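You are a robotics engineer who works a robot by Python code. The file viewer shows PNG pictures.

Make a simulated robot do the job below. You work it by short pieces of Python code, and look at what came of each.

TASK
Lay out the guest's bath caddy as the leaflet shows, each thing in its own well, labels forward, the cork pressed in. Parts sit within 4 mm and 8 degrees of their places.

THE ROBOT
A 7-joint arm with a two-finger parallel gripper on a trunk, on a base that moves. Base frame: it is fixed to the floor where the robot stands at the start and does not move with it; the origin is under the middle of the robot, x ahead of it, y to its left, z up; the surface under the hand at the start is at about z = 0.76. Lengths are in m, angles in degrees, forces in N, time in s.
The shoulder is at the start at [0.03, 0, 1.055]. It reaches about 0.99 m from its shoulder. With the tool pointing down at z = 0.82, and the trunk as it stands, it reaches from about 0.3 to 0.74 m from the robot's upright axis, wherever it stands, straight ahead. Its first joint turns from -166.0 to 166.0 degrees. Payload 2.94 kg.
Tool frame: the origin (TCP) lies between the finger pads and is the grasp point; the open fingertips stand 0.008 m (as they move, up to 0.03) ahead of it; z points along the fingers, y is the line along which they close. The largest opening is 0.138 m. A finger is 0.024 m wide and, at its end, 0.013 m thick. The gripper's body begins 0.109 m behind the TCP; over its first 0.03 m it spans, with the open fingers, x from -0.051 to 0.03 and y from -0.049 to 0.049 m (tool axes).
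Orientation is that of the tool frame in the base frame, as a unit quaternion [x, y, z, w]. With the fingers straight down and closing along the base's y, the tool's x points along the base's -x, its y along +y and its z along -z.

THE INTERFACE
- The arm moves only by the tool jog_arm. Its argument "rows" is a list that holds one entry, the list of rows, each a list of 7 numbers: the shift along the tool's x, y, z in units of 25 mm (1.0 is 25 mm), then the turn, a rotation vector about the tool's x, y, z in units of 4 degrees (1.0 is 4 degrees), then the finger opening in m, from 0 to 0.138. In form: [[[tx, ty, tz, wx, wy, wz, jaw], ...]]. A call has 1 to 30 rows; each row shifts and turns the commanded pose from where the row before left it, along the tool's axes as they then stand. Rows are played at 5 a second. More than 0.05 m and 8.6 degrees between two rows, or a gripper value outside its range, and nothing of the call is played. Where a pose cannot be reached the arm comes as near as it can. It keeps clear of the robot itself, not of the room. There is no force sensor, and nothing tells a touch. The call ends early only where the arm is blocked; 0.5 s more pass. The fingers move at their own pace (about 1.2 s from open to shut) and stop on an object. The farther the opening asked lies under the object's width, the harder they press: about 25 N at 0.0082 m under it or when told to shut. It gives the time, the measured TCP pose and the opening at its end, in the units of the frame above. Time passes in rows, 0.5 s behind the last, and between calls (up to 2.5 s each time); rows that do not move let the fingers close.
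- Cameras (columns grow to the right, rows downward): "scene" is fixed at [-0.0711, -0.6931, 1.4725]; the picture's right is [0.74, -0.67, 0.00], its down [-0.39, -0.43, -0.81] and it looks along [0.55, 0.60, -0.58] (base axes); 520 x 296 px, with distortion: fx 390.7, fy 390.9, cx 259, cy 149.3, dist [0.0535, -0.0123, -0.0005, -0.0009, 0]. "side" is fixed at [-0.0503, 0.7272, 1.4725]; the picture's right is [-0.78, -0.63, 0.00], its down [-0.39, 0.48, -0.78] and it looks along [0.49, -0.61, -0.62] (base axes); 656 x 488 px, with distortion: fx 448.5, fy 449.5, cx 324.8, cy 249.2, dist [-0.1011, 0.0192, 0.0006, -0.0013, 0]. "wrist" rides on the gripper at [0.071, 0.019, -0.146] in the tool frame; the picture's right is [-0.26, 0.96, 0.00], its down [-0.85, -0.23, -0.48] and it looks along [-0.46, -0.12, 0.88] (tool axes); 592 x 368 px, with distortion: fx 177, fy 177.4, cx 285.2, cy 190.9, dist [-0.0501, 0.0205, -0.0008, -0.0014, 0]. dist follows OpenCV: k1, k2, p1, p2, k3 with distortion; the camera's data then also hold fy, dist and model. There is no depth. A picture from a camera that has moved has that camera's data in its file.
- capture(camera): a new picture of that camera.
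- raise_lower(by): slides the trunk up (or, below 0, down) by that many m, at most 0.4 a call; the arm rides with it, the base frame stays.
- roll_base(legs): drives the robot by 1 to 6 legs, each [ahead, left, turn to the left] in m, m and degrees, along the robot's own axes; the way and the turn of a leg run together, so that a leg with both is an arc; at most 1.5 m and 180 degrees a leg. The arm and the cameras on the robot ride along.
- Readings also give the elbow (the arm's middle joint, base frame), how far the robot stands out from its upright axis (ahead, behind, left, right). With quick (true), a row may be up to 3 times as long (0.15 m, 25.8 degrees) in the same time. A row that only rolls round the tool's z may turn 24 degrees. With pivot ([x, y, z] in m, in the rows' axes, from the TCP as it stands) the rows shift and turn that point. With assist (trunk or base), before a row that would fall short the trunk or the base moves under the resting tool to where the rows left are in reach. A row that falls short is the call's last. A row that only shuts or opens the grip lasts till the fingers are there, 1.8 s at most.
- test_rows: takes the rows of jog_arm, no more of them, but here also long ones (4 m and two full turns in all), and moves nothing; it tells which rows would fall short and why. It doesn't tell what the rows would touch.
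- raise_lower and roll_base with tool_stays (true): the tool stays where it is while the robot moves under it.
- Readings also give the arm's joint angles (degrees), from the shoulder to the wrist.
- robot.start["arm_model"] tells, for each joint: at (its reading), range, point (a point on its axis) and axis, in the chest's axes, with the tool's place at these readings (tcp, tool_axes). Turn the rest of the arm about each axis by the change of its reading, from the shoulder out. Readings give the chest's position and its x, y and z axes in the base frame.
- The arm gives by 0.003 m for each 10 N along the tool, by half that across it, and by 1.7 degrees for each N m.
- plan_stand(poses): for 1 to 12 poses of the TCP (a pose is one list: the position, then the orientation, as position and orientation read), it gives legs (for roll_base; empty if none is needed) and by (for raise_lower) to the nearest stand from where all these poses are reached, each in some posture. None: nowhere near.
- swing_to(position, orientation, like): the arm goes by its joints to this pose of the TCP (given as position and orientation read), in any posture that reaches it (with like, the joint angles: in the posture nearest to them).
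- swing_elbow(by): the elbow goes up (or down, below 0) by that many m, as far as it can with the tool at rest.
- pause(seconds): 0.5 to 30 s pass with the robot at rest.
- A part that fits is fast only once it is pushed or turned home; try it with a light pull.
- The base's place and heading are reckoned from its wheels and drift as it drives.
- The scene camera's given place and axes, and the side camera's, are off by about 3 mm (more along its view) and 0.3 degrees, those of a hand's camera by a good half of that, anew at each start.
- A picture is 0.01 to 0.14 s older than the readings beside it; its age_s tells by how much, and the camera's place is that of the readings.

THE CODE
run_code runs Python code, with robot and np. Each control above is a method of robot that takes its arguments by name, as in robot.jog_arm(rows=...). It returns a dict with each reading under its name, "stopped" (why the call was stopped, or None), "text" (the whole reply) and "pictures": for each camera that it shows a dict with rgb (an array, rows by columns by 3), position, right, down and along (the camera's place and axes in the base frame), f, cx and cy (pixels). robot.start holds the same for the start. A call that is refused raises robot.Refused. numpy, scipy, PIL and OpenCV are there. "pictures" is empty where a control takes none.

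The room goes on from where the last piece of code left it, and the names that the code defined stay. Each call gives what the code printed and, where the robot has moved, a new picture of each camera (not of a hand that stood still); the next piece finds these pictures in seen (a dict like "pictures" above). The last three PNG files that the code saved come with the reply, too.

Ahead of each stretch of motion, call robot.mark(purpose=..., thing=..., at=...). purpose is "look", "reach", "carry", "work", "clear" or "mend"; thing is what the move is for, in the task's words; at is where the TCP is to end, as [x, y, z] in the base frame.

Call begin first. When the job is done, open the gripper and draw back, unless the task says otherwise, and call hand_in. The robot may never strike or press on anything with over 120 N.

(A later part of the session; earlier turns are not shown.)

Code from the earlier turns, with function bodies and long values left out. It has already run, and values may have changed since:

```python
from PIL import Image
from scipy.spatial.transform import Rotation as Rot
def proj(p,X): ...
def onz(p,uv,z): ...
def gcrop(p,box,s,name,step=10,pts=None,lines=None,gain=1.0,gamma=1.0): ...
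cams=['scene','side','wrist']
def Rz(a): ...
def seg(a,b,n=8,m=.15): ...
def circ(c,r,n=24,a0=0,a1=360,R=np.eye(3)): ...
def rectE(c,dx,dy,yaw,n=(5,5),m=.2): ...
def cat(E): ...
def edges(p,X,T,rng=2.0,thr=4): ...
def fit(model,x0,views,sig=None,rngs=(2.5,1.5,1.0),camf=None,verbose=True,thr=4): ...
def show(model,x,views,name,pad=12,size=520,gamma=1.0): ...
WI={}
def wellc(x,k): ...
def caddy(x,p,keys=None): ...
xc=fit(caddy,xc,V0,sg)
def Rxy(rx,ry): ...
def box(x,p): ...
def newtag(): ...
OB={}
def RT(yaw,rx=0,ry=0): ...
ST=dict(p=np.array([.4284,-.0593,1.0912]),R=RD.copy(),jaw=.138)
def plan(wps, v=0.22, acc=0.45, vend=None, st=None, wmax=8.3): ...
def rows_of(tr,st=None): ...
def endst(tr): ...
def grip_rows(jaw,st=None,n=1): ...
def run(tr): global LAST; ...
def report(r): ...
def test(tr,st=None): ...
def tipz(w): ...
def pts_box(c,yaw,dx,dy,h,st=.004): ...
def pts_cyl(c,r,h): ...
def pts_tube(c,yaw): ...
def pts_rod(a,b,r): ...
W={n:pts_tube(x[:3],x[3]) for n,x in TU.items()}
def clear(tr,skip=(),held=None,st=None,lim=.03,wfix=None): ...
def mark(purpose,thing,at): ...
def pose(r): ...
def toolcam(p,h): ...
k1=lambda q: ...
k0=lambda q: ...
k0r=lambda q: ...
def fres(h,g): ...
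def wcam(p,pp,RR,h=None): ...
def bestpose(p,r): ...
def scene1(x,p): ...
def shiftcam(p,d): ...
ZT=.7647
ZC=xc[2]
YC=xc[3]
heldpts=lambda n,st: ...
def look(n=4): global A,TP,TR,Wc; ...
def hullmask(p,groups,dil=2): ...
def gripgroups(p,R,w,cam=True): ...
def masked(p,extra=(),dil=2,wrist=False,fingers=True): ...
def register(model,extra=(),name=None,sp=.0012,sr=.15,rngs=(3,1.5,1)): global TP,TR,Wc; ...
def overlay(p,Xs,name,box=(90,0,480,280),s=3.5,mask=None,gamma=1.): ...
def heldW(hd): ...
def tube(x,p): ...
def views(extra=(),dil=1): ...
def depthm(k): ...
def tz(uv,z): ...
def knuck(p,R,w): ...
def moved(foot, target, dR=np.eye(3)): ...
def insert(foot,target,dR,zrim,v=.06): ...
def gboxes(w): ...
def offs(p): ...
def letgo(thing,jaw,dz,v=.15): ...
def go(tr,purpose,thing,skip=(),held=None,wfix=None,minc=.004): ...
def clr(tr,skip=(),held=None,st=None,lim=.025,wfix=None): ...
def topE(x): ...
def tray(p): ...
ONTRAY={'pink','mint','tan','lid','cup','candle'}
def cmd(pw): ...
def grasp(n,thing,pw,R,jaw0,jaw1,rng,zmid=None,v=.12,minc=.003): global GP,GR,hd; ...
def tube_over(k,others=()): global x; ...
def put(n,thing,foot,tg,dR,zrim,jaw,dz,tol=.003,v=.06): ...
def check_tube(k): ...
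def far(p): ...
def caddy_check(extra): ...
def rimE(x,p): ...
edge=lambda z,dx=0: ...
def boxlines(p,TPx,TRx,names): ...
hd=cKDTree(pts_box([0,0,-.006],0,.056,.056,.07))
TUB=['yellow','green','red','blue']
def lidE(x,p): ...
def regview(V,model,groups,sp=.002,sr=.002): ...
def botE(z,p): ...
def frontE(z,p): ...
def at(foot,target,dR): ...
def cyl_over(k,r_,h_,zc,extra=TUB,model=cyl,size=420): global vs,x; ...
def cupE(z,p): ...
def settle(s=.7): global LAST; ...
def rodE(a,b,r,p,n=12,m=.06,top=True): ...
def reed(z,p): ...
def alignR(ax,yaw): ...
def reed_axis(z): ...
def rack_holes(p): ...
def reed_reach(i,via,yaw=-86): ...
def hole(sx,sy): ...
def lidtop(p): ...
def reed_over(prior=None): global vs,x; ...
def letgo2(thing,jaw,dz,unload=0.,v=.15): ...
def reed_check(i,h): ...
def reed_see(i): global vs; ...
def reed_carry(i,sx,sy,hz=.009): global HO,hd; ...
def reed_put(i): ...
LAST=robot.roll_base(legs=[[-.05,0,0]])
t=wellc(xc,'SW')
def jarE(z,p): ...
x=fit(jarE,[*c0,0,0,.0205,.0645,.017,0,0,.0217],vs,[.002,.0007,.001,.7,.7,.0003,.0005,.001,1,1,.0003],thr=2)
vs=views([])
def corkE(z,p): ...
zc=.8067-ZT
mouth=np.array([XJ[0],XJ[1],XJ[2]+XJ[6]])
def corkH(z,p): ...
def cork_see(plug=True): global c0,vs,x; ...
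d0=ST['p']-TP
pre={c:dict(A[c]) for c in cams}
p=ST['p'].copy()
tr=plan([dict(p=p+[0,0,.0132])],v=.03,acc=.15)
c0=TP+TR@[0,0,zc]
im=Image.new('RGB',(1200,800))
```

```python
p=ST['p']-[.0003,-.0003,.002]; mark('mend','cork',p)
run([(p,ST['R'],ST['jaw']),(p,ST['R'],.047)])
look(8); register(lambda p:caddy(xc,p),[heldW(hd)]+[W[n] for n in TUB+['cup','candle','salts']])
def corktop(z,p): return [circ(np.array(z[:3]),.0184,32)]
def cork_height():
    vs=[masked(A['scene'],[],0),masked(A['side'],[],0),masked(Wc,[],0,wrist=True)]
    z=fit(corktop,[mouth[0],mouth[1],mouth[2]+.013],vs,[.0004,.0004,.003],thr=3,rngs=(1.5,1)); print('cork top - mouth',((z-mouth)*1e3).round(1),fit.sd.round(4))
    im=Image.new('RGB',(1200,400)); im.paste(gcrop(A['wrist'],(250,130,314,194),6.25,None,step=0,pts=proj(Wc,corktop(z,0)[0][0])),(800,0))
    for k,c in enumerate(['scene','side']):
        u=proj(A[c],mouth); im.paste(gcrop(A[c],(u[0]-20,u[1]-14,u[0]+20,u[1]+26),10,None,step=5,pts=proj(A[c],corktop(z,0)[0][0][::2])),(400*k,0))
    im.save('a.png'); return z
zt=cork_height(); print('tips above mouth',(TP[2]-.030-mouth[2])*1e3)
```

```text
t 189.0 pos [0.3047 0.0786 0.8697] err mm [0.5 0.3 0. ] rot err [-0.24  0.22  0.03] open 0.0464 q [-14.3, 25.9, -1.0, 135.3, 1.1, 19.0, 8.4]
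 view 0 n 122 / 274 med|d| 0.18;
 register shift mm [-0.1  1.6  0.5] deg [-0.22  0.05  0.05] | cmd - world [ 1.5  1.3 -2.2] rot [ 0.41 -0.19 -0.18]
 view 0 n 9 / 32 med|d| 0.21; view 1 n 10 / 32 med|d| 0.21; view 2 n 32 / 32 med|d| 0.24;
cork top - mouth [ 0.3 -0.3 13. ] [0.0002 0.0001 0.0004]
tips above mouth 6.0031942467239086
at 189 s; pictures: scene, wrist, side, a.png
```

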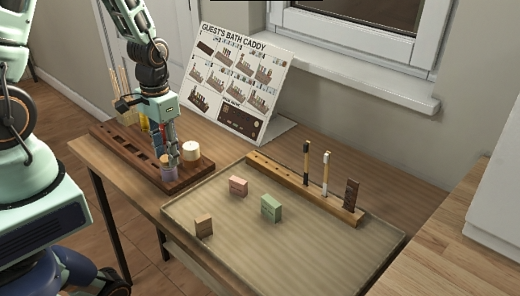

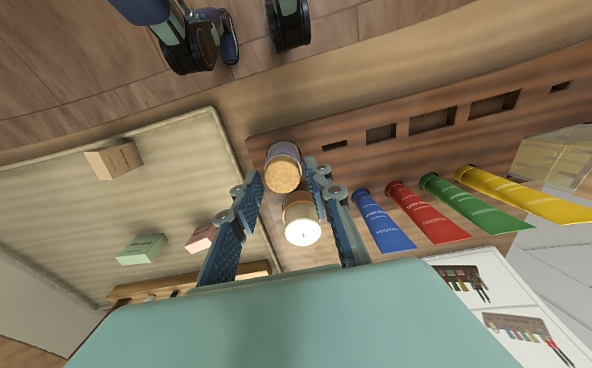

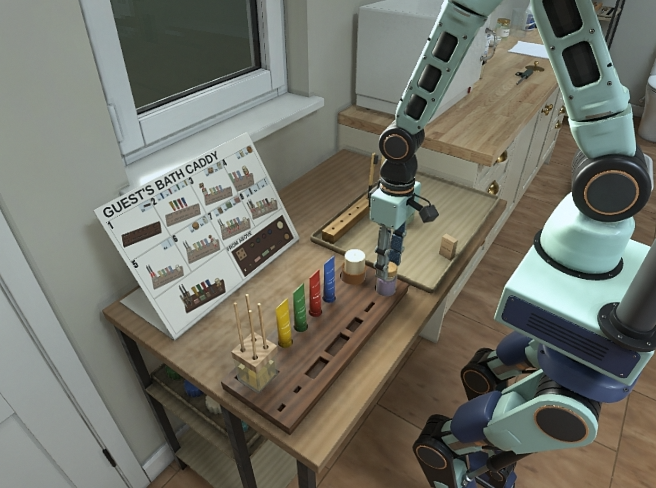

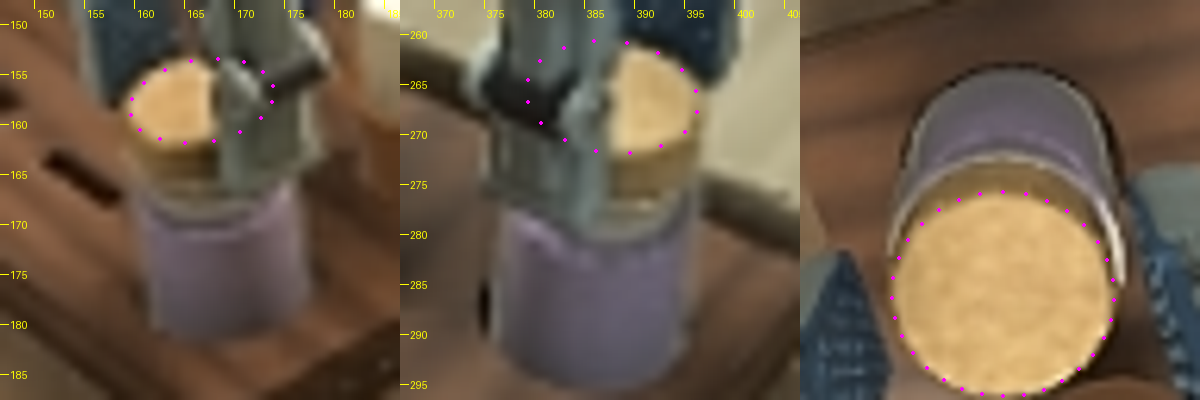

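```python
d0=ST['p']-TP; z0=TP[2]; p=ST['p'].copy(); t0=grip_rows(.026)
tr=plan([dict(p=p-[0,0,.013])],st=endst(t0),v=.02,acc=.1); tr+=tr[-1:]*2
mark('work','cork',tr[-1][0]); run(t0+tr)
look(8); register(lambda p:caddy(xc,p),[heldW(hd)]+[W[n] for n in TUB+['cup','candle','salts']])
zt=cork_height(); print('hand went down',(z0-TP[2])*1e3,'tips above mouth',(TP[2]-.030-mouth[2])*1e3,'load mm',((ST['p']-TP-d0)*1e3).round(1))
```

```text
t 191.2 pos [0.305  0.0772 0.8667] err mm [ 0.8 -1.1 10. ] rot err [-0.11 -0.    0.03] open 0.0374 q [-14.2, 26.6, -0.9, 135.1, 1.2, 18.4, 8.3]
 view 0 n 124 / 274 med|d| 0.16;
 register shift mm [0.1 2.6 0. ] deg [-0.26  0.12  0.02] | cmd - world [  0.5   1.  -11.9] rot [ 0.33 -0.09 -0.11]
 view 0 n 6 / 32 med|d| 0.10; view 1 n 7 / 32 med|d| 0.09; view 2 n 23 / 32 med|d| 0.26;
cork top - mouth [ 0.9  0.1 13.1] [0.0002 0.0002 0.0004]
hand went down 3.318415989232104 tips above mouth 2.6847782574918044 load mm [-1.  -0.4 -9.7]
at 191 s; pictures: scene, wrist, side, a.png
```

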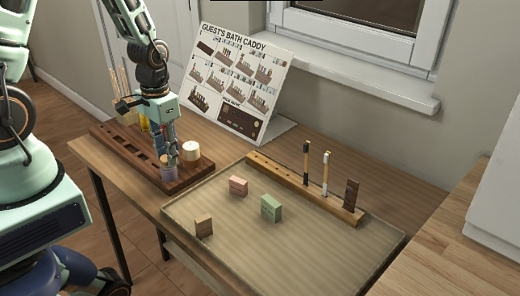

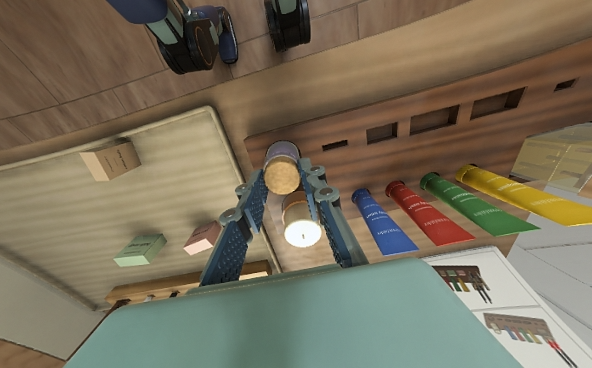

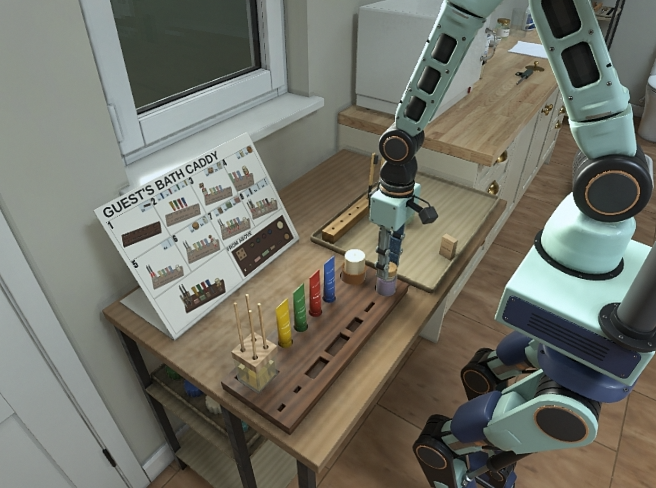

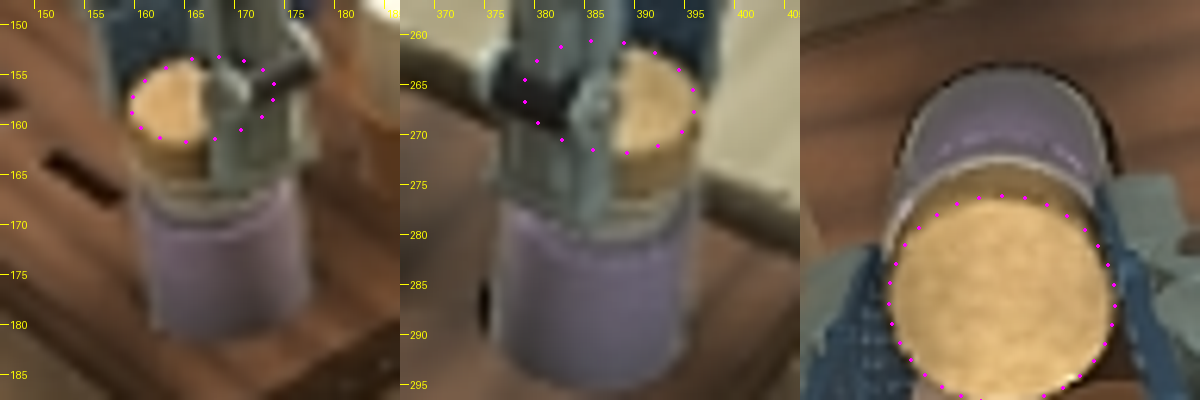

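```python
pre={c:dict(A[c]) for c in cams}; p=ST['p'].copy(); zp=TP[2]
tr=plan([dict(p=p+[0,0,.0137])],v=.03,acc=.15); mark('work','cork',tr[-1][0]); run(tr)
look(6); register(lambda p:caddy(xc,p),[heldW(hd)]+[W[n] for n in TUB+['cup','candle','salts']]); print('hand rose',(TP[2]-zp)*1e3)
def cmp_jar(pre):
    im=Image.new('RGB',(1200,800))
    for j,S_ in enumerate([pre,A]):
        im.paste(gcrop(S_['wrist'],(250,135,314,199),6.25,None,step=0),(800,400*j))
        for k,c in enumerate(['scene','side']):
            u=proj(A[c],mouth); im.paste(gcrop(S_[c],(u[0]-20,u[1]-14,u[0]+20,u[1]+26),10,None,step=5),(400*k,400*j))
    im.save('a.png')
cmp_jar(pre)
```

```text
t 192.2 pos [0.3042 0.0771 0.8704] err mm [-0.  -1.2  0. ] rot err [-0.12  0.11  0.03] open 0.0374 q [-14.3, 25.6, -1.0, 135.3, 1.1, 19.3, 8.4]
 view 0 n 123 / 274 med|d| 0.17;
 register shift mm [0.  2.4 0.7] deg [-0.2   0.08  0.11] | cmd - world [ 1.2  1.6 -2.8] rot [ 0.36 -0.24 -0.18]
hand rose 4.598100379837766
at 192 s; pictures: scene, wrist, side, a.png
```

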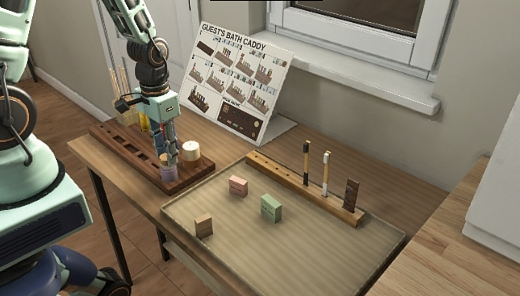

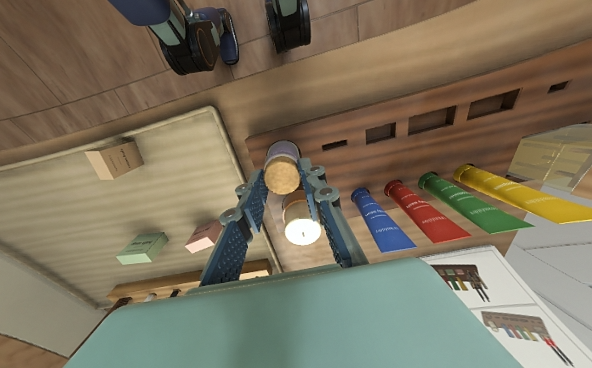

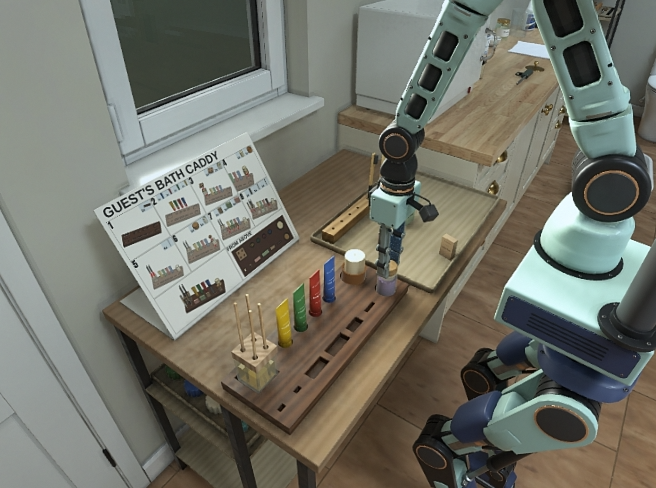

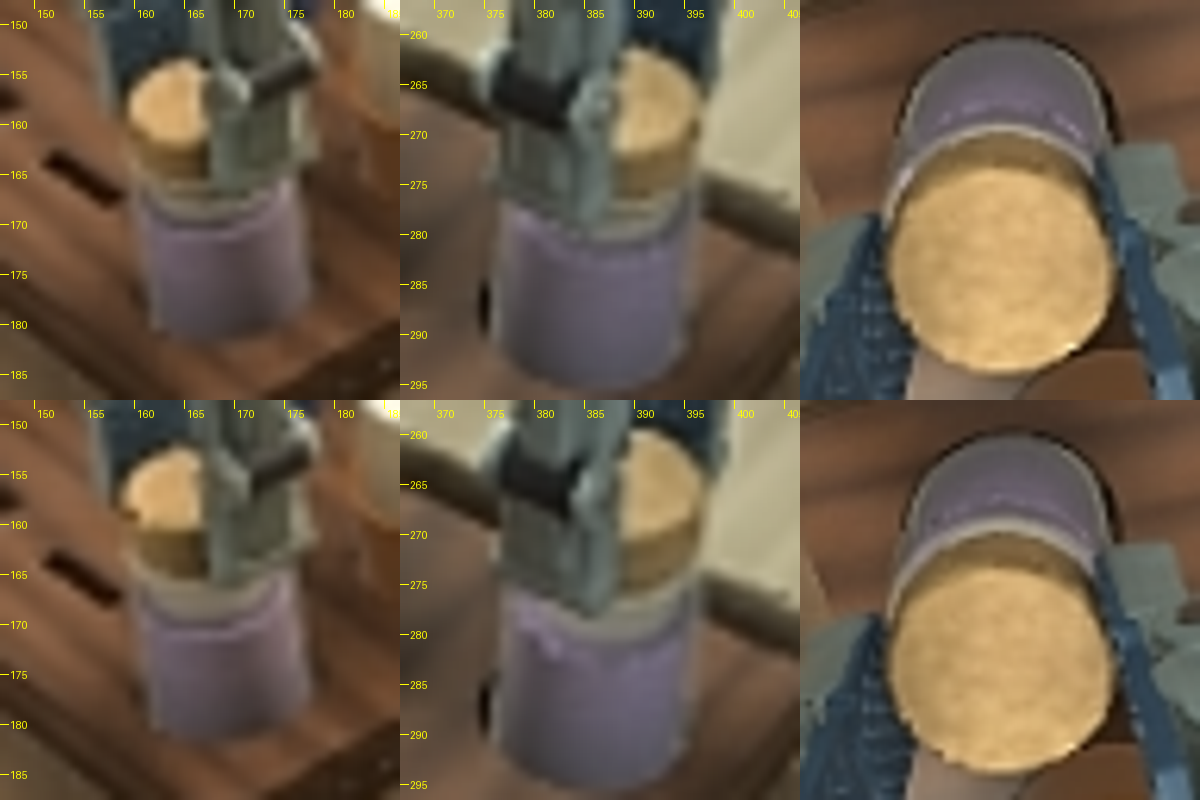

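```python
d0=np.array([1.1,1.4,-2.2])*1e-3; R_=ST['R']; p=ST['p']-[0,0,.0035]
top=np.array([mouth[0]+.0003,mouth[1],mouth[2]+.013]); pu=top+d0+[0,0,.030+.006]; pd=top+d0+[0,0,.0287-.015]
t0=[(p,R_,ST['jaw']),(p,R_,.047)]; t1=plan([dict(p=pu)],st=endst(t0),v=.1); t2=grip_rows(.002,endst(t1)); t3=plan([dict(p=pd)],st=endst(t2),v=.025,acc=.15)
mark('mend','cork',pd); run(t0+t1+t2+t3+t3[-1:]*2)
look(8); register(lambda p:caddy(xc,p),[W[n] for n in TUB+['cup','candle','salts']])
zt=cork_height(); print('tcp above mouth',((TP-mouth)*1e3).round(1),'load mm',((ST['p']-TP-d0)*1e3).round(1))
```

```text
t 195.6 pos [0.3042 0.0787 0.8768] err mm [-0.2  0.4 16.4] rot err [0.   0.   0.15] open 0.0 q [-14.4, 25.0, -1.0, 135.0, 1.1, 20.1, 8.5]
 view 0 n 130 / 274 med|d| 0.20;
 register shift mm [ 0.3  2.4 -0.1] deg [-0.2   0.12  0.03] | cmd - world [  1.2   0.8 -18. ] rot [ 0.23 -0.09 -0.22]
 view 0 n 17 / 32 med|d| 0.21; view 1 n 18 / 32 med|d| 0.17; view 2 n 12 / 32 med|d| 0.15;
cork top - mouth [ 0.3 -0.1 10.9] [0.0002 0.0002 0.0003]
tcp above mouth [ 0.2  0.6 42.5] load mm [  0.1  -0.6 -15.8]
at 196 s; pictures: scene, wrist, side, a.png
```

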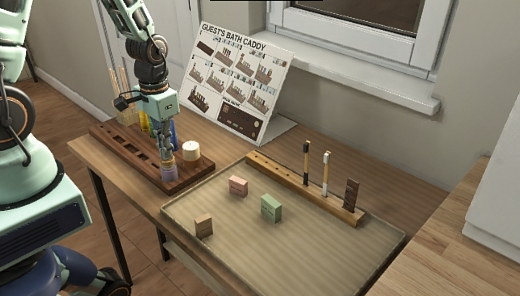

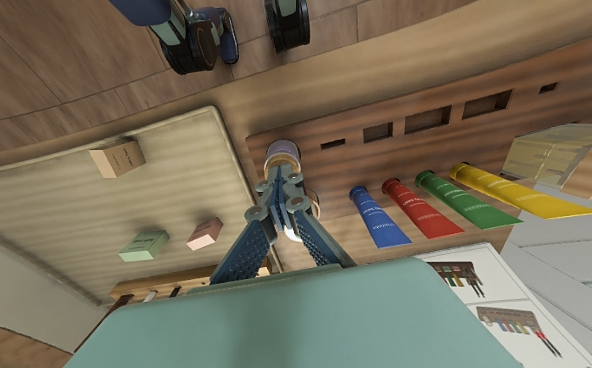

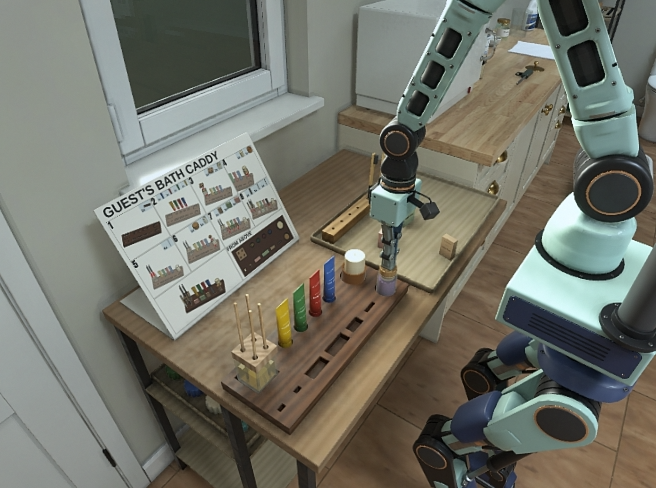

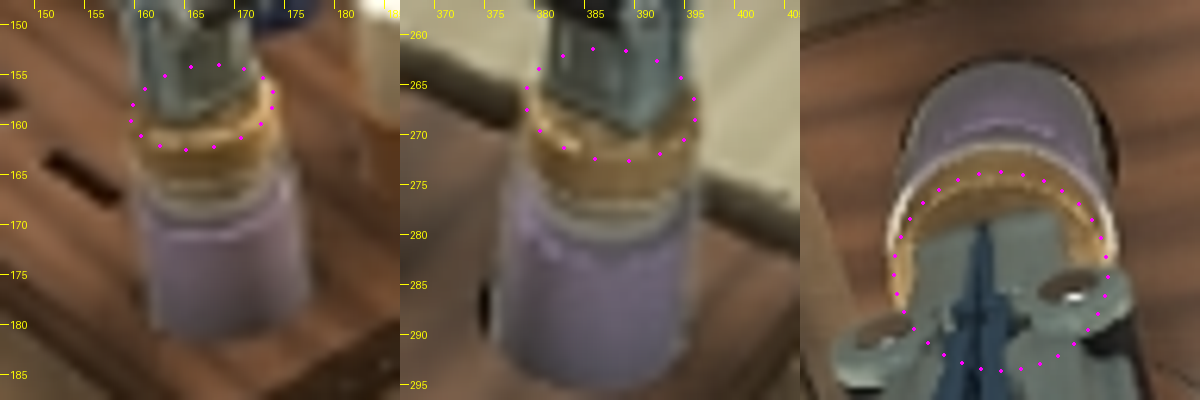

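```python
pg=np.array([mouth[0],mouth[1],mouth[2]+.0355])+d0
t1=plan([dict(p=pu)],v=.06,acc=.25); t2=grip_rows(.047,endst(t1)); t3=plan([dict(p=pg)],st=endst(t2),v=.08)
mark('work','cork',pg); run(t1+t2+t3)
look(8); register(lambda p:caddy(xc,p),[W[n] for n in TUB+['cup','candle','salts']]); zt=cork_height(); Image.open('a.png').save('b.png')
pre={c:dict(A[c]) for c in cams}; zp=TP[2]
t0=grip_rows(.030); t1=plan([dict(p=pg+[0,0,.0045])],st=endst(t0),v=.03,acc=.15); run(t0+t1)
look(6); register(lambda p:caddy(xc,p),[heldW(hd)]+[W[n] for n in TUB+['cup','candle','salts']]); print('hand rose',(TP[2]-zp)*1e3); cmp_jar(pre)
```

```text
t 197.5 pos [0.3045 0.0798 0.8671] err mm [ 0.4  1.5 -2.1] rot err [-0.12  0.11  0.03] open 0.0465 q [-14.3, 26.1, -1.0, 135.2, 1.1, 18.9, 8.5]
 view 0 n 127 / 274 med|d| 0.21;
 register shift mm [0.5 2.2 0.6] deg [-0.24  0.03  0.11] | cmd - world [ 0.6  0.5 -0.9] rot [ 0.37 -0.12 -0.21]
 view 0 n 9 / 32 med|d| 0.16; view 1 n 10 / 32 med|d| 0.07; view 2 n 32 / 32 med|d| 0.28;
cork top - mouth [ 0.8 -0.1 13.2] [0.0002 0.0001 0.0004]
t 198.7 pos [0.3045 0.0782 0.8724] err mm [ 0.4 -0.1 -1.3] rot err [-0.11 -0.    0.03] open 0.0372 q [-14.3, 25.4, -1.0, 135.3, 1.1, 19.4, 8.4]
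 view 0 n 128 / 274 med|d| 0.17;
 register shift mm [-0.6  2.2  0.2] deg [-0.19  0.1   0.08] | cmd - world [ 1.1  1.2 -0.5] rot [ 0.38 -0.13 -0.18]
hand rose 4.125253302437071
at 199 s; pictures: scene, wrist, side, b.png, a.png
```

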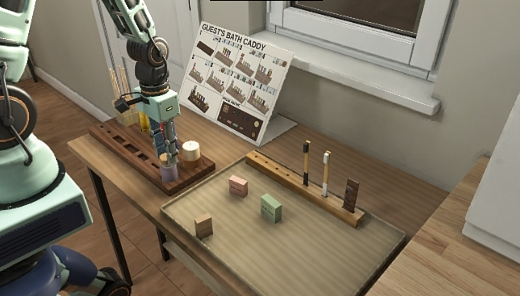

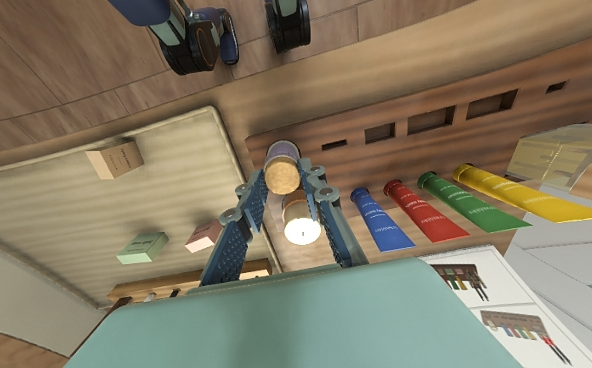

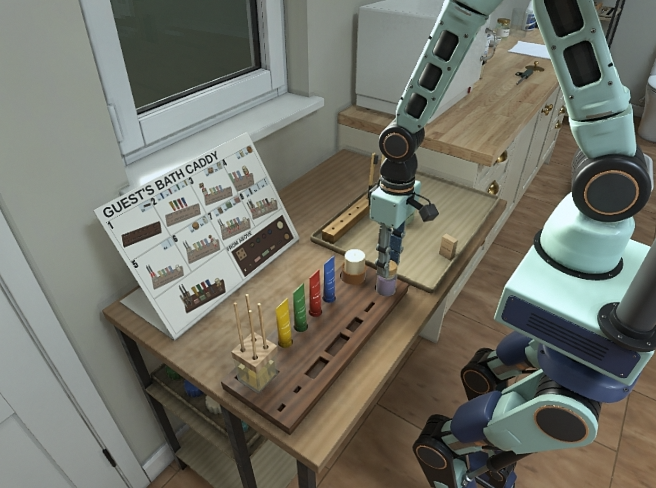

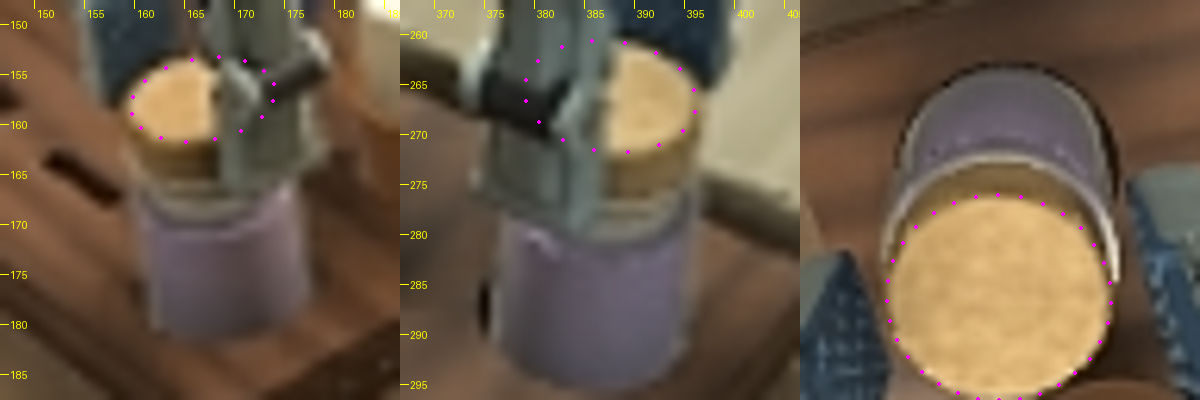

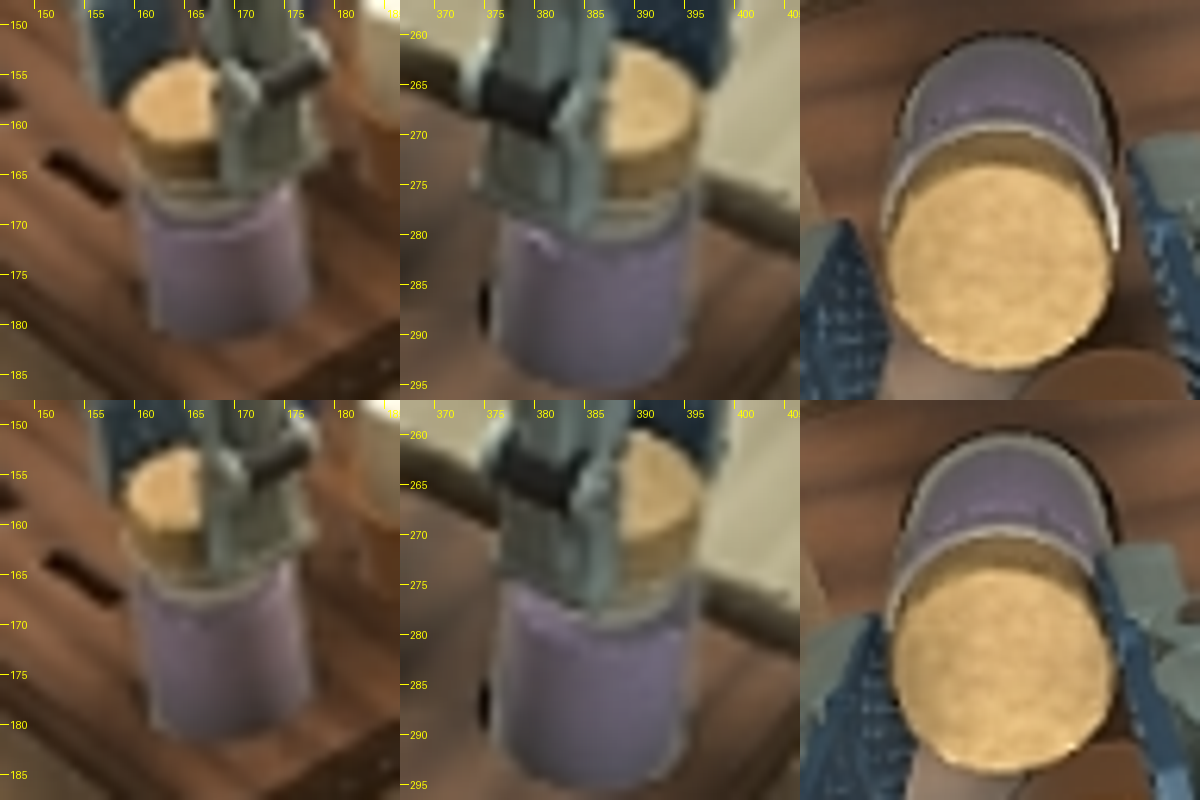

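```python
tr=plan([dict(p=ST['p']-[0,0,.005])],v=.03,acc=.15); mark('carry','bath salts jar',tr[-1][0]); run(tr)
letgo2('cork',.052,.03)
W['cork']=pts_cyl(mouth,.019,.013)
def box_reach(n,thing,via,dthin=0):
    global x,vs
    o=OB[n]; thin=o[6+dthin]; yaw=o[3]-90+90*dthin; h=np.array([o[0],o[1],o[2]+o[8]+.042]); h=h+offs(h)
    go(plan(via+[dict(p=h+[-.004,.006,.035],R=RT(yaw),jaw=thin+.018,r=.03),dict(p=h)],v=.24),'reach',thing)
    look(); register(lambda p:tray(p)+caddy(xc,p,['CS','TW'])+rackE(p),[W[k] for k in ['salts','cup','candle']],None,sp=.0015,sr=.15)
    vs=views(); newtag(); x=fit(box,o,vs,[.002,.002,.0003,2,.01,.01,.0003,.0005,.0005]); print(x.round(4),'moved',((x[:2]-o[:2])*1e3).round(1),'TP',TP.round(4))
    show(box,x,[vs[2]],'b.png',size=380,pad=10)
    assert np.linalg.norm(x[:2]-o[:2])<.0015 and abs(x[3]-o[3])<3
    e,nn,w=edges(vs[2],*cat(box(x,vs[2])[:4]),rng=.7); assert (w>0).sum()>=10
    OB[n]=x.copy()
def rackE(p): return []
def box_carry(n,thing,k,via,dthin=0):
    global x,vs,t,zc
    o=OB[n]; thin=o[6+dthin]; yaw=o[3]-90+90*dthin; zc=.022+.0295
    grasp(n,thing,[o[0],o[1],ZT+zc],RT(yaw),thin+.012,max(0,thin-.010),(thin-.004,thin+.002),zmid=ST['p'][2]-.010)
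    ONTRAY.discard(n); t=wellc(xc,k); hov=t+offs(t)+[0,-.001,.009+zc]; p=ST['p']
    go(plan([dict(p=p+[0,0,.10],r=.06)]+via+[dict(p=hov+[0,-.008,.065],R=RT(YC-90),r=.045),dict(p=hov)],v=.24),'carry',thing,skip=[n],held=hd,wfix=thin)
    box_over(n,dthin)
BOXES=[]
def box_over(n,dthin=0):
    global x,vs
    o=OB[n]; look(6); register(lambda p:caddy(xc,p),[heldW(hd)]+[W[k] for k in TUB+BOXES+['bottle','lid','cup','candle','salts']])
    vs=views([]); c0=TP+TR@[0,0,zc]; yw=np.degrees(np.arctan2(TR[1,1],TR[0,1])); newtag()
    x=fit(box,[*c0,yw,0,0,o[6+dthin],o[7-dthin],o[8]],vs,[.0007,.002,.0015,.7,1.5,.5,.0002,.0002,.0004])
    print('foot - well (caddy axes)',((x[:3]-t)@Rz(YC)*1e3).round(1),'yaw,tilt',x[3:6].round(2),'expected',((c0-t)@Rz(YC)*1e3).round(1),yw.round(2))
    show(lambda z,p:box(z,p),x,vs,'a.png',size=420,pad=9)
box_reach('pink','pink soap',[dict(p=[.315,.06,.92],r=.02)])
box_carry('pink','pink soap','PW',[dict(p=[.30,.10,.935],r=.1)])
```

```text
t 199.3 pos [0.305  0.0788 0.8692] err mm [0.9 0.5 0.5] rot err [-0.12  0.11  0.03] open 0.0372 q [-14.3, 26.2, -1.0, 135.2, 1.1, 18.8, 8.4]
t 200.7 pos [0.3052 0.0781 0.8983] err mm [ 1.1 -0.2 -0.4] rot err [-0.11 -0.    0.03] open 0.0523 q [-14.5, 21.0, -1.2, 135.2, 0.9, 23.9, 8.6]
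clear: cork 24 tip@0, pink 15 tip@12 | rows 13
t 203.9 pos [ 0.4147 -0.0799  0.8508] err mm [ 2.5 -0.6 -0.1] rot err [0.05 0.25 0.35] open 0.0366 q [-4.9, 39.2, -18.9, 114.4, 23.9, 30.3, 42.9]
 view 0 n 60 / 96 med|d| 0.17;
 register shift mm [-0.3  1.5 -0.6] deg [ 0.04 -0.1   0.04] | cmd - world [-0.9  2.1 -2.1] rot [-0.05 -0.17 -0.37]
 view 0 n 28 / 45 med|d| 0.10; view 1 n 38 / 45 med|d| 0.17; view 2 n 44 / 45 med|d| 0.16;
[ 0.4108 -0.082   0.765  15.6498  0.0005 -0.0001  0.0185  0.047   0.0453] moved [-0.1 -0.1] TP [ 0.4131 -0.0815  0.853 ]
clear:  | rows 3
t 205.6 pos [ 0.4108 -0.0815  0.8151] err mm [ 0.9 -1.7  1. ] rot err [-0.25  0.05  0.2 ] open 0.0193 q [-2.7, 43.9, -16.1, 114.3, 26.2, 25.3, 41.3]
clear: caddy/held 10 @14, reed1 23 cam@14 | rows 15
t 209.1 pos [0.2869 0.3377 0.8435] err mm [ 0.6 -0.4 -0.6] rot err [-0.08 -0.08  0.48] open 0.0193 q [-62.0, 41.7, -17.7, 111.2, 23.3, 30.7, 114.0]
 view 0 n 35 / 274 med|d| 0.23;
 register shift mm [-0.2  3.3 -0.6] deg [ 0.05  0.   -0.23] | cmd - world [-0.3  1.  -0.3] rot [ 0.08  0.03 -0.23]
 view 0 n 15 / 45 med|d| 0.12; view 1 n 17 / 45 med|d| 0.22; view 2 n 26 / 45 med|d| 0.14;
foot - well (caddy axes) [ 1.1 -0.5  8.7] yaw,tilt [ 3.79  0.17 -0.07] expected [ 1.5 -0.7  8.1] 4.22
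at 209 s; pictures: scene, wrist, side, b.png, a.png
```

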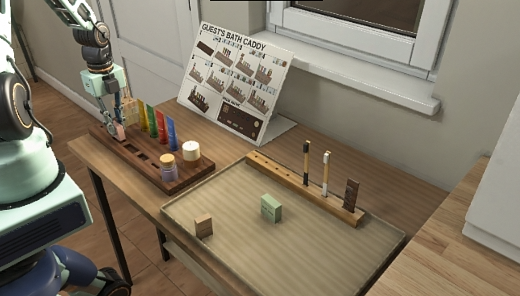

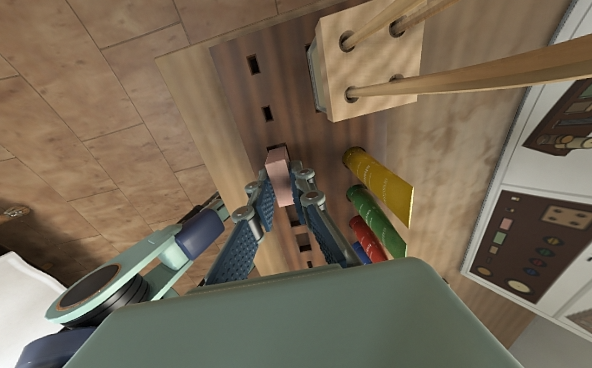

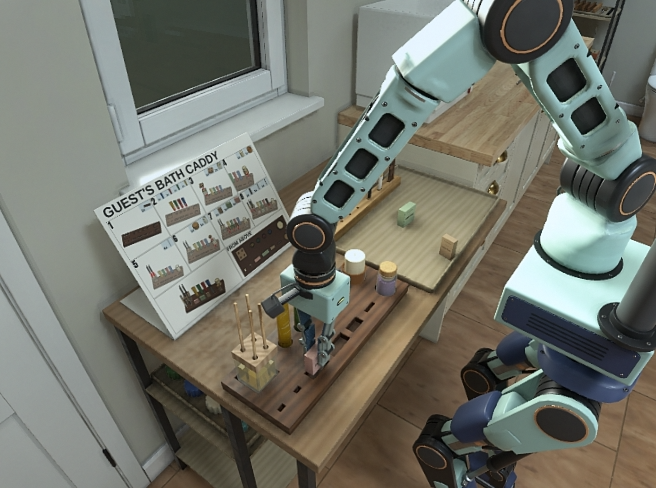

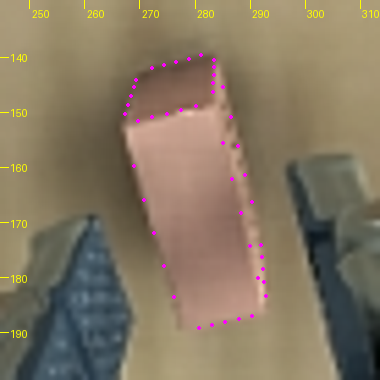

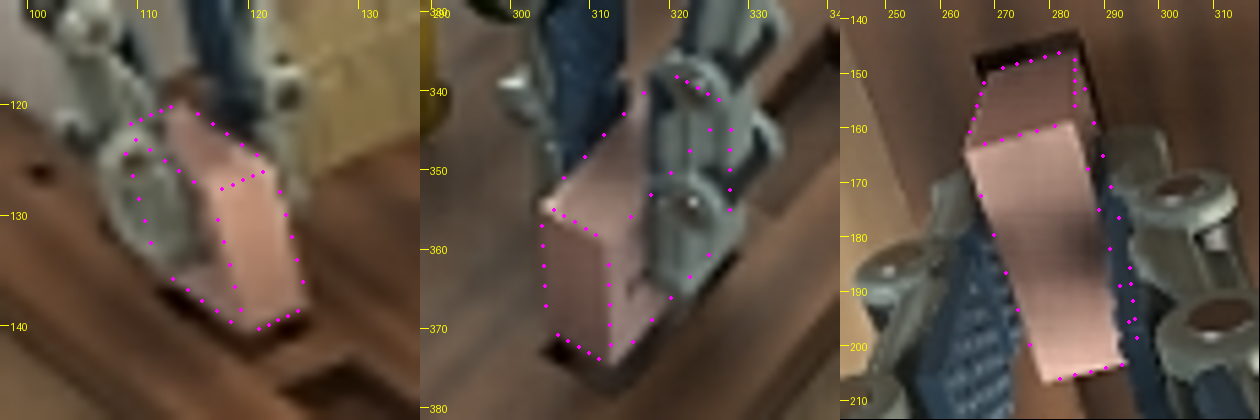

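```python
e=onz(Wc,[(266.1,146.4),(285.1,142.6)],ZC); print('well end corners',((e-t)@Rz(YC)*1e3).round(1))
def box_put(n,thing,dthin=0):
    o=OB[n]; dR=Rz(YC-x[3])@Rxy(-x[4]*.5,-x[5]*.5)
    p1,R1=moved(x[:3],t+[0,0,.003],dR); mark('carry',thing,p1-[0,0,.017]); run(plan([dict(p=p1,R=R1)],v=.03,acc=.2))
    box_over(n,dthin); off=(x[:3]-t)@Rz(YC); assert np.abs(off[:2]).max()<.002
    tg=t-[0,0,.014]; p1,R1=moved(x[:3],np.r_[t[:2],x[2]-.0007]); p2,_=moved(x[:3],tg); e0=LAST['position'][2]-ST['p'][2]
    tr=[(p1,R1,ST['jaw'])]; tr+=plan([dict(p=p2)],st=endst(tr),v=.04,acc=.2); r=run(tr)
    if r['stopped'] or r['position'][2]-ST['p'][2]-e0>.004: raise RuntimeError('not down')
    letgo2(thing,o[6+dthin]+.013,.04); W[n]=pts_box(tg,YC,o[6+dthin],o[7-dthin],o[8]); BOXES.append(n)
    look(4); register(lambda p:caddy(xc,p),[W[k] for k in TUB+BOXES+['bottle','lid','cup','candle','salts']]); vs=views([])
    z=fit(lambda z,p:box(z,p)[:4],[*tg,YC,0,0,o[6+dthin],o[7-dthin],o[8]],vs,[.001,.001,.003,1,.01,.01,.0001,.0001,.0001],verbose=False); print('placed',((z[:3]-t)@Rz(YC)*1e3).round(1),z[3].round(1))
box_put('pink','pink soap')
```

```text
well end corners [[-11.1  25.5   0. ]
 [ 11.3  24.1   0. ]]
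t 210.0 pos [0.2852 0.339  0.8372] err mm [ 0.1  0.4 -1.2] rot err [-0.08 -0.04  0.28] open 0.0193 q [-61.9, 42.3, -17.4, 111.2, 23.6, 30.1, 113.9]
 view 0 n 31 / 274 med|d| 0.13;
 register shift mm [-0.   2.   0.2] deg [ 0.02  0.   -0.16] | cmd - world [ 0.4  0.7 -1.1] rot [ 0.02 -0.03 -0.13]
 view 0 n 13 / 45 med|d| 0.11; view 1 n 16 / 45 med|d| 0.24; view 2 n 26 / 45 med|d| 0.12;
foot - well (caddy axes) [-0.5  0.6  4.3] yaw,tilt [ 4.01  0.15 -0.17] expected [-0.3  0.2  3.2] 4.31
t 211.0 pos [0.2856 0.3374 0.8216] err mm [-0.  -0.6  1.4] rot err [ 0.01 -0.12  0.28] open 0.0193 q [-61.0, 44.4, -16.3, 110.9, 24.5, 28.1, 113.2]
t 212.4 pos [0.2856 0.337  0.858 ] err mm [-0.  -1.  -2.2] rot err [-0.34  0.36  0.28] open 0.032 q [-63.1, 39.8, -19.0, 111.3, 22.5, 33.0, 114.9]
 view 0 n 53 / 274 med|d| 0.21;
 register shift mm [0.1 3.6 0.2] deg [ 0.06  0.01 -0.11] | cmd - world [1.3 0.8 0.3] rot [ 0.28 -0.39 -0.14]
placed [ -0.6   0.2 -12.7] 4.7
at 212 s; pictures: scene, wrist, side, a.png
```

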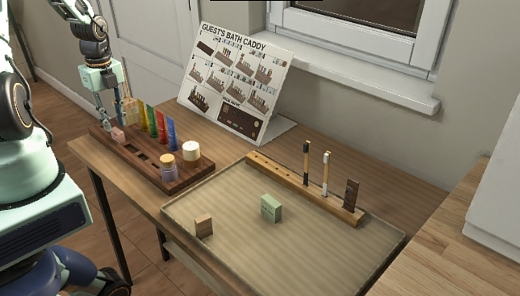

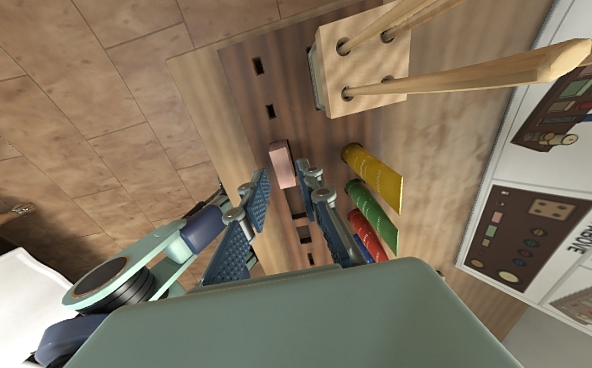

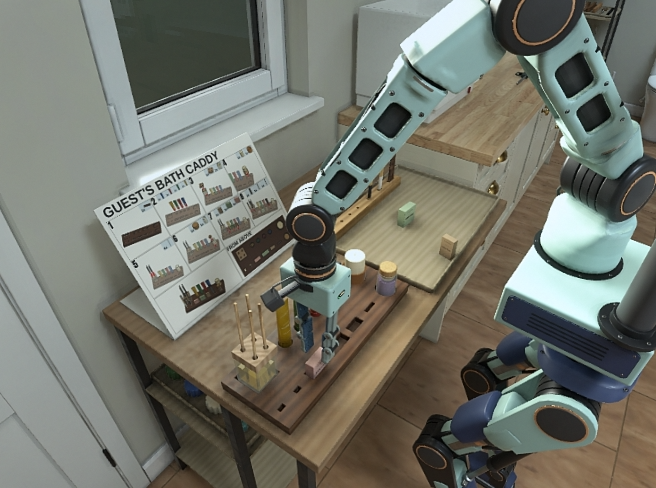

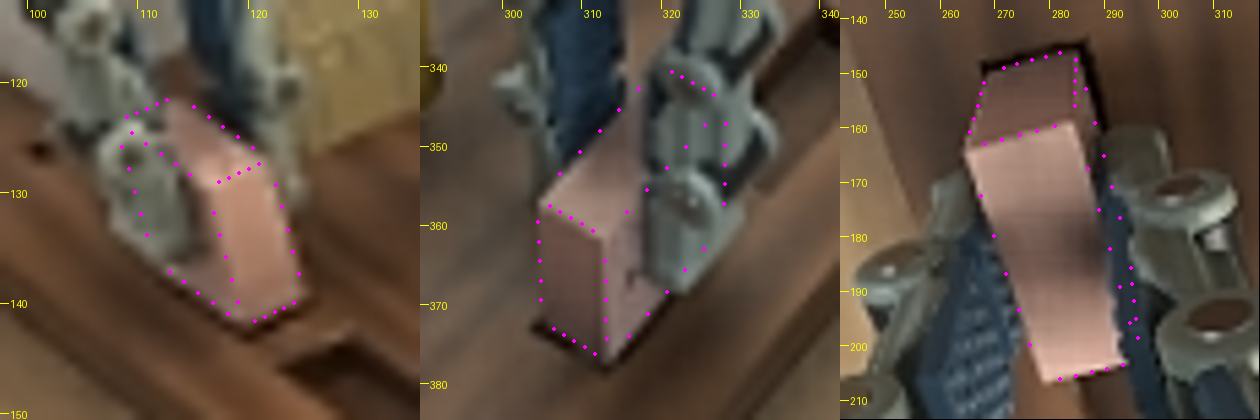

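```python
box_reach('mint','green soap',[dict(p=[.285,.30,.915],r=.04),dict(p=[.31,.06,.925],r=.1)])
box_carry('mint','green soap','GW',[dict(p=[.305,.06,.935],r=.1)])
```

```text
clear: pink 19 tip@0, mint 15 tip@15 | rows 16
t 216.1 pos [ 0.419  -0.198   0.8573] err mm [ 2.  -0.5  0.6] rot err [-0.32  0.17  0.35] open 0.0382 q [6.4, 43.0, -23.1, 106.2, 26.3, 36.1, 47.1]
 view 0 n 40 / 76 med|d| 0.17;
 register shift mm [-0.   1.2  0.3] deg [ 0.05 -0.03 -0.04] | cmd - world [-0.6  2.9 -2.6] rot [ 0.27 -0.19 -0.39]
 view 0 n 34 / 45 med|d| 0.15; view 1 n 33 / 45 med|d| 0.14; view 2 n 44 / 45 med|d| 0.19;
[ 0.4158 -0.2005  0.7647 -3.5163 -0.0006 -0.0002  0.0207  0.0542  0.0516] moved [-0.  -0.1] TP [ 0.4177 -0.2004  0.8593]
clear:  | rows 3
t 217.5 pos [ 0.4149 -0.1973  0.814 ] err mm [-0.3  0.3  0.4] rot err [-0.24  0.25  0.44] open 0.0209 q [8.5, 48.1, -20.2, 105.8, 28.9, 31.3, 45.7]
clear: pink/held 19 @15, caddy/held 9 @15 | rows 16
t 221.2 pos [0.29   0.2691 0.8441] err mm [-1.  -1.1  0.1] rot err [-0.33  0.15 -0.01] open 0.0209 q [-54.5, 37.4, -15.9, 120.1, 22.4, 25.7, 107.7]
 view 0 n 12 / 274 med|d| 0.26;
 register shift mm [-0.4  2.2 -0.7] deg [ 0.03  0.01 -0.08] | cmd - world [ 2.   1.8 -1.1] rot [ 0.31 -0.28  0.15]
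 view 0 n 15 / 45 med|d| 0.14; view 1 n 16 / 45 med|d| 0.34; view 2 n 28 / 45 med|d| 0.10;
foot - well (caddy axes) [-1.1 -1.8 10.4] yaw,tilt [ 3.87  0.18 -0.13] expected [-1.1 -1.4  8.8] 3.83
at 221 s; pictures: scene, wrist, side, b.png, a.png
```

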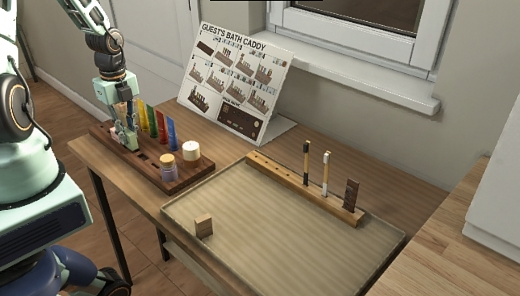

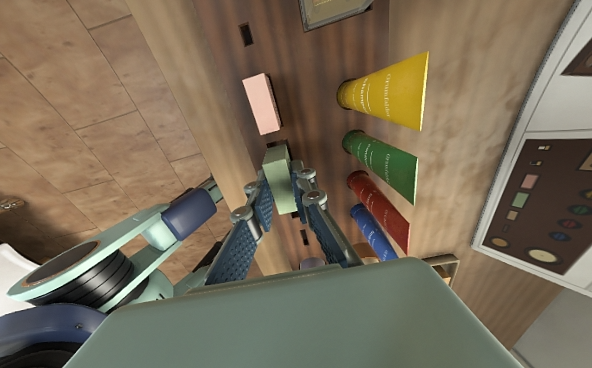

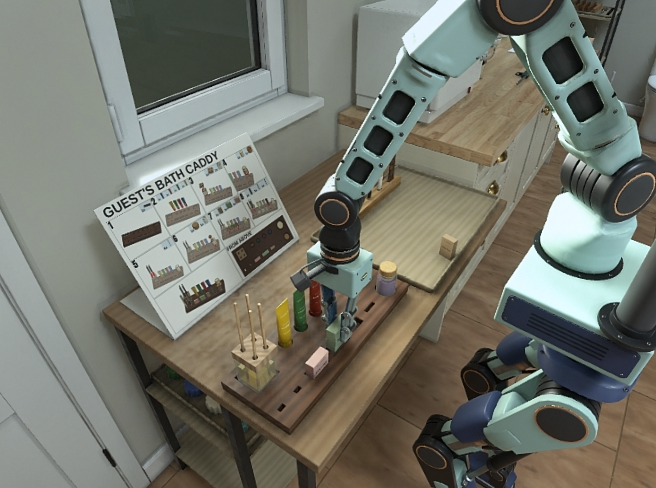

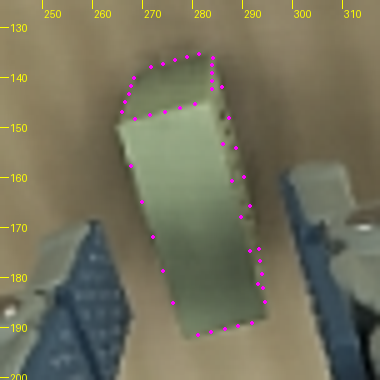

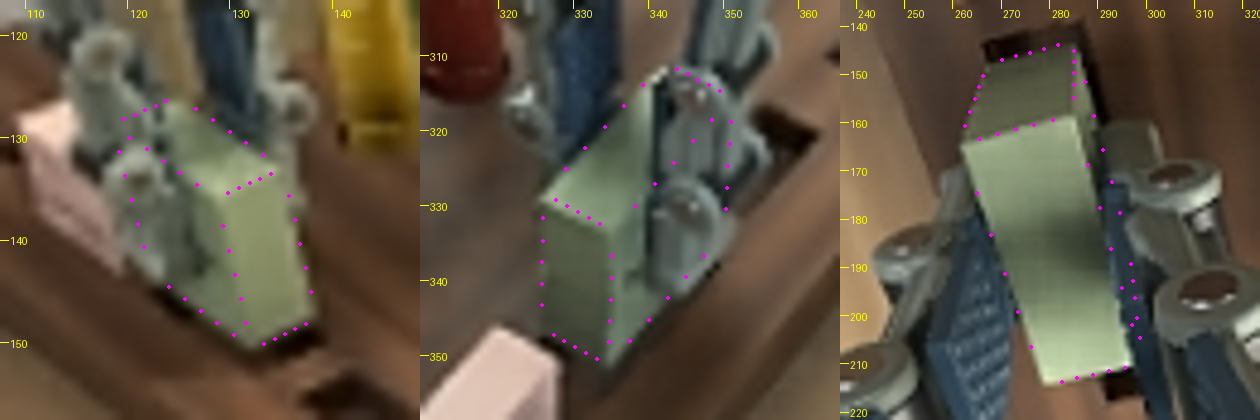

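```python
PB={'pink':np.r_[wellc(xc,'PW')+Rz(YC)@[-.0006,.0002,-.0127],4.7,0,0,OB['pink'][6:9]]}
def well_end(k):
    i=WI[k]; return [rectE(wellc(xc,k),xc[i+2],xc[i+3],xc[3],n=(12,5),m=.12)[2]]
def well_side(k,f0=.80,f1=.97):
    i=WI[k]; c=wellc(xc,k); R=Rz(xc[3]); a_,b_=xc[i+2]/2,xc[i+3]/2
    return [seg(c+R@[a_,-b_+2*b_*f0,0],c+R@[a_,-b_+2*b_*f1,0],6,0.01),seg(c+R@[-a_,b_-.002,0],c+R@[-a_,b_-.0008,0],2,.01)]
def register2(model,extra,free):
    global TP,TR,Wc
    base=masked(Wc,extra,wrist=True); m=base['mask'].copy(); uv=np.round(proj(Wc,cat(free)[0])).astype(int)
    for u,v in uv: m[max(v-3,0):v+4,max(u-3,0):u+4]=False
    base['mask']=m; p0_,R0_=TP.copy(),TR.copy()
    def cf(x,i):
        q=wcam(base,p0_+x[:3],Rot.from_rotvec(np.radians(x[3:6])).as_matrix()@R0_); q['mask']=m; return q
    z=fit(lambda x,p:model(p)+free,np.zeros(6),[base],[.001]*3+[.1]*3,camf=cf,rngs=(1.2,.8))
    TP=p0_+z[:3]; TR=Rot.from_rotvec(np.radians(z[3:6])).as_matrix()@R0_; Wc=wcam(A['wrist'],TP,TR); print(' second shift',(z[:3]*1e3).round(1))
KW={'pink':'PW','mint':'GW','tan':'TW'}
def box_over(n,dthin=0,fresh=True):
    global x,vs
    o=OB[n]; oth=TUB+['bottle','lid','cup','candle','salts']
    if fresh: look(6); register(lambda p:caddy(xc,p),[heldW(hd)]+[W[k] for k in oth+BOXES])
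    register2(lambda p:caddy(xc,p,['B1','B2','CS','TW'] if n!='tan' else ['B1','B2','CS'])+sum([topE(PB[k]) for k in PB],[]),[heldW(hd)]+[W[k] for k in oth],well_end(KW[n])+well_side(KW[n],.9)[:1])
    vs=views([]); c0=TP+TR@[0,0,zc]; yw=np.degrees(np.arctan2(TR[1,1],TR[0,1])); newtag()
    x=fit(box,[*c0,yw,0,0,o[6+dthin],o[7-dthin],o[8]],vs,[.0007,.002,.0015,.7,1.5,.5,.0002,.0002,.0004])
    print('foot - well (caddy axes)',((x[:3]-t)@Rz(YC)*1e3).round(1),'yaw,tilt',x[3:6].round(2),'expected',((c0-t)@Rz(YC)*1e3).round(1),yw.round(2))
    uv=np.r_[proj(Wc,cat(box(x,Wc))[0]),proj(Wc,cat(well_end(KW[n])+well_side(KW[n],.9))[0])]; gcrop(Wc,(255,132,305,172),10,'a.png',pts=uv,gamma=.7)
box_over('mint',0,False); Image.open('a.png').save('b.png')
box_put('mint','green soap')
```

```text
view 0 n 40 / 90 med|d| 0.18;
 second shift [-0.1  0.3 -0.7]
 view 0 n 14 / 45 med|d| 0.12; view 1 n 16 / 45 med|d| 0.20; view 2 n 28 / 45 med|d| 0.10;
foot - well (caddy axes) [-1.1 -1.5 10.2] yaw,tilt [ 3.94  0.14 -0.18] expected [-1.2 -1.2  8.1] 3.79
t 222.0 pos [0.2924 0.2711 0.8355] err mm [ 0.4 -0.7 -1.4] rot err [-0.34  0.14 -0.05] open 0.0209 q [-54.0, 38.8, -15.4, 119.4, 22.8, 25.1, 107.3]
 view 0 n 12 / 274 med|d| 0.18;
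 register shift mm [-0.4  1.7  1.2] deg [0.07 0.01 0.  ] | cmd - world [ 0.3  2.1 -2. ] rot [ 0.34 -0.11  0.09]
 view 0 n 46 / 90 med|d| 0.26;
 second shift [-0.1  0.9 -2. ]
 view 0 n 15 / 45 med|d| 0.32; view 1 n 15 / 45 med|d| 0.18; view 2 n 28 / 45 med|d| 0.10;
foot - well (caddy axes) [ 1.6 -0.1  2.6] yaw,tilt [ 4.02 -0.21 -0.18] expected [1.7 0.4 0.6] 3.89
t 223.0 pos [0.2899 0.2714 0.8209] err mm [-0.5 -0.4  0.6] rot err [-0.26  0.22  0.44] open 0.0209 q [-52.9, 40.8, -13.9, 119.3, 23.6, 22.9, 106.1]
t 224.4 pos [0.2898 0.2711 0.8612] err mm [-0.6 -0.7  0.9] rot err [-0.18  0.15  0.44] open 0.0338 q [-55.7, 35.3, -17.3, 120.1, 21.4, 28.0, 108.1]
 view 0 n 34 / 274 med|d| 0.17;
 register shift mm [ 0.8  1.5 -1.2] deg [ 0.07 -0.01 -0.02] | cmd - world [ 0.6  2.  -1.5] rot [ 0.12 -0.19 -0.35]
placed [ -0.7  -0.8 -12.9] 4.4
at 224 s; pictures: scene, wrist, side, b.png, a.png
```

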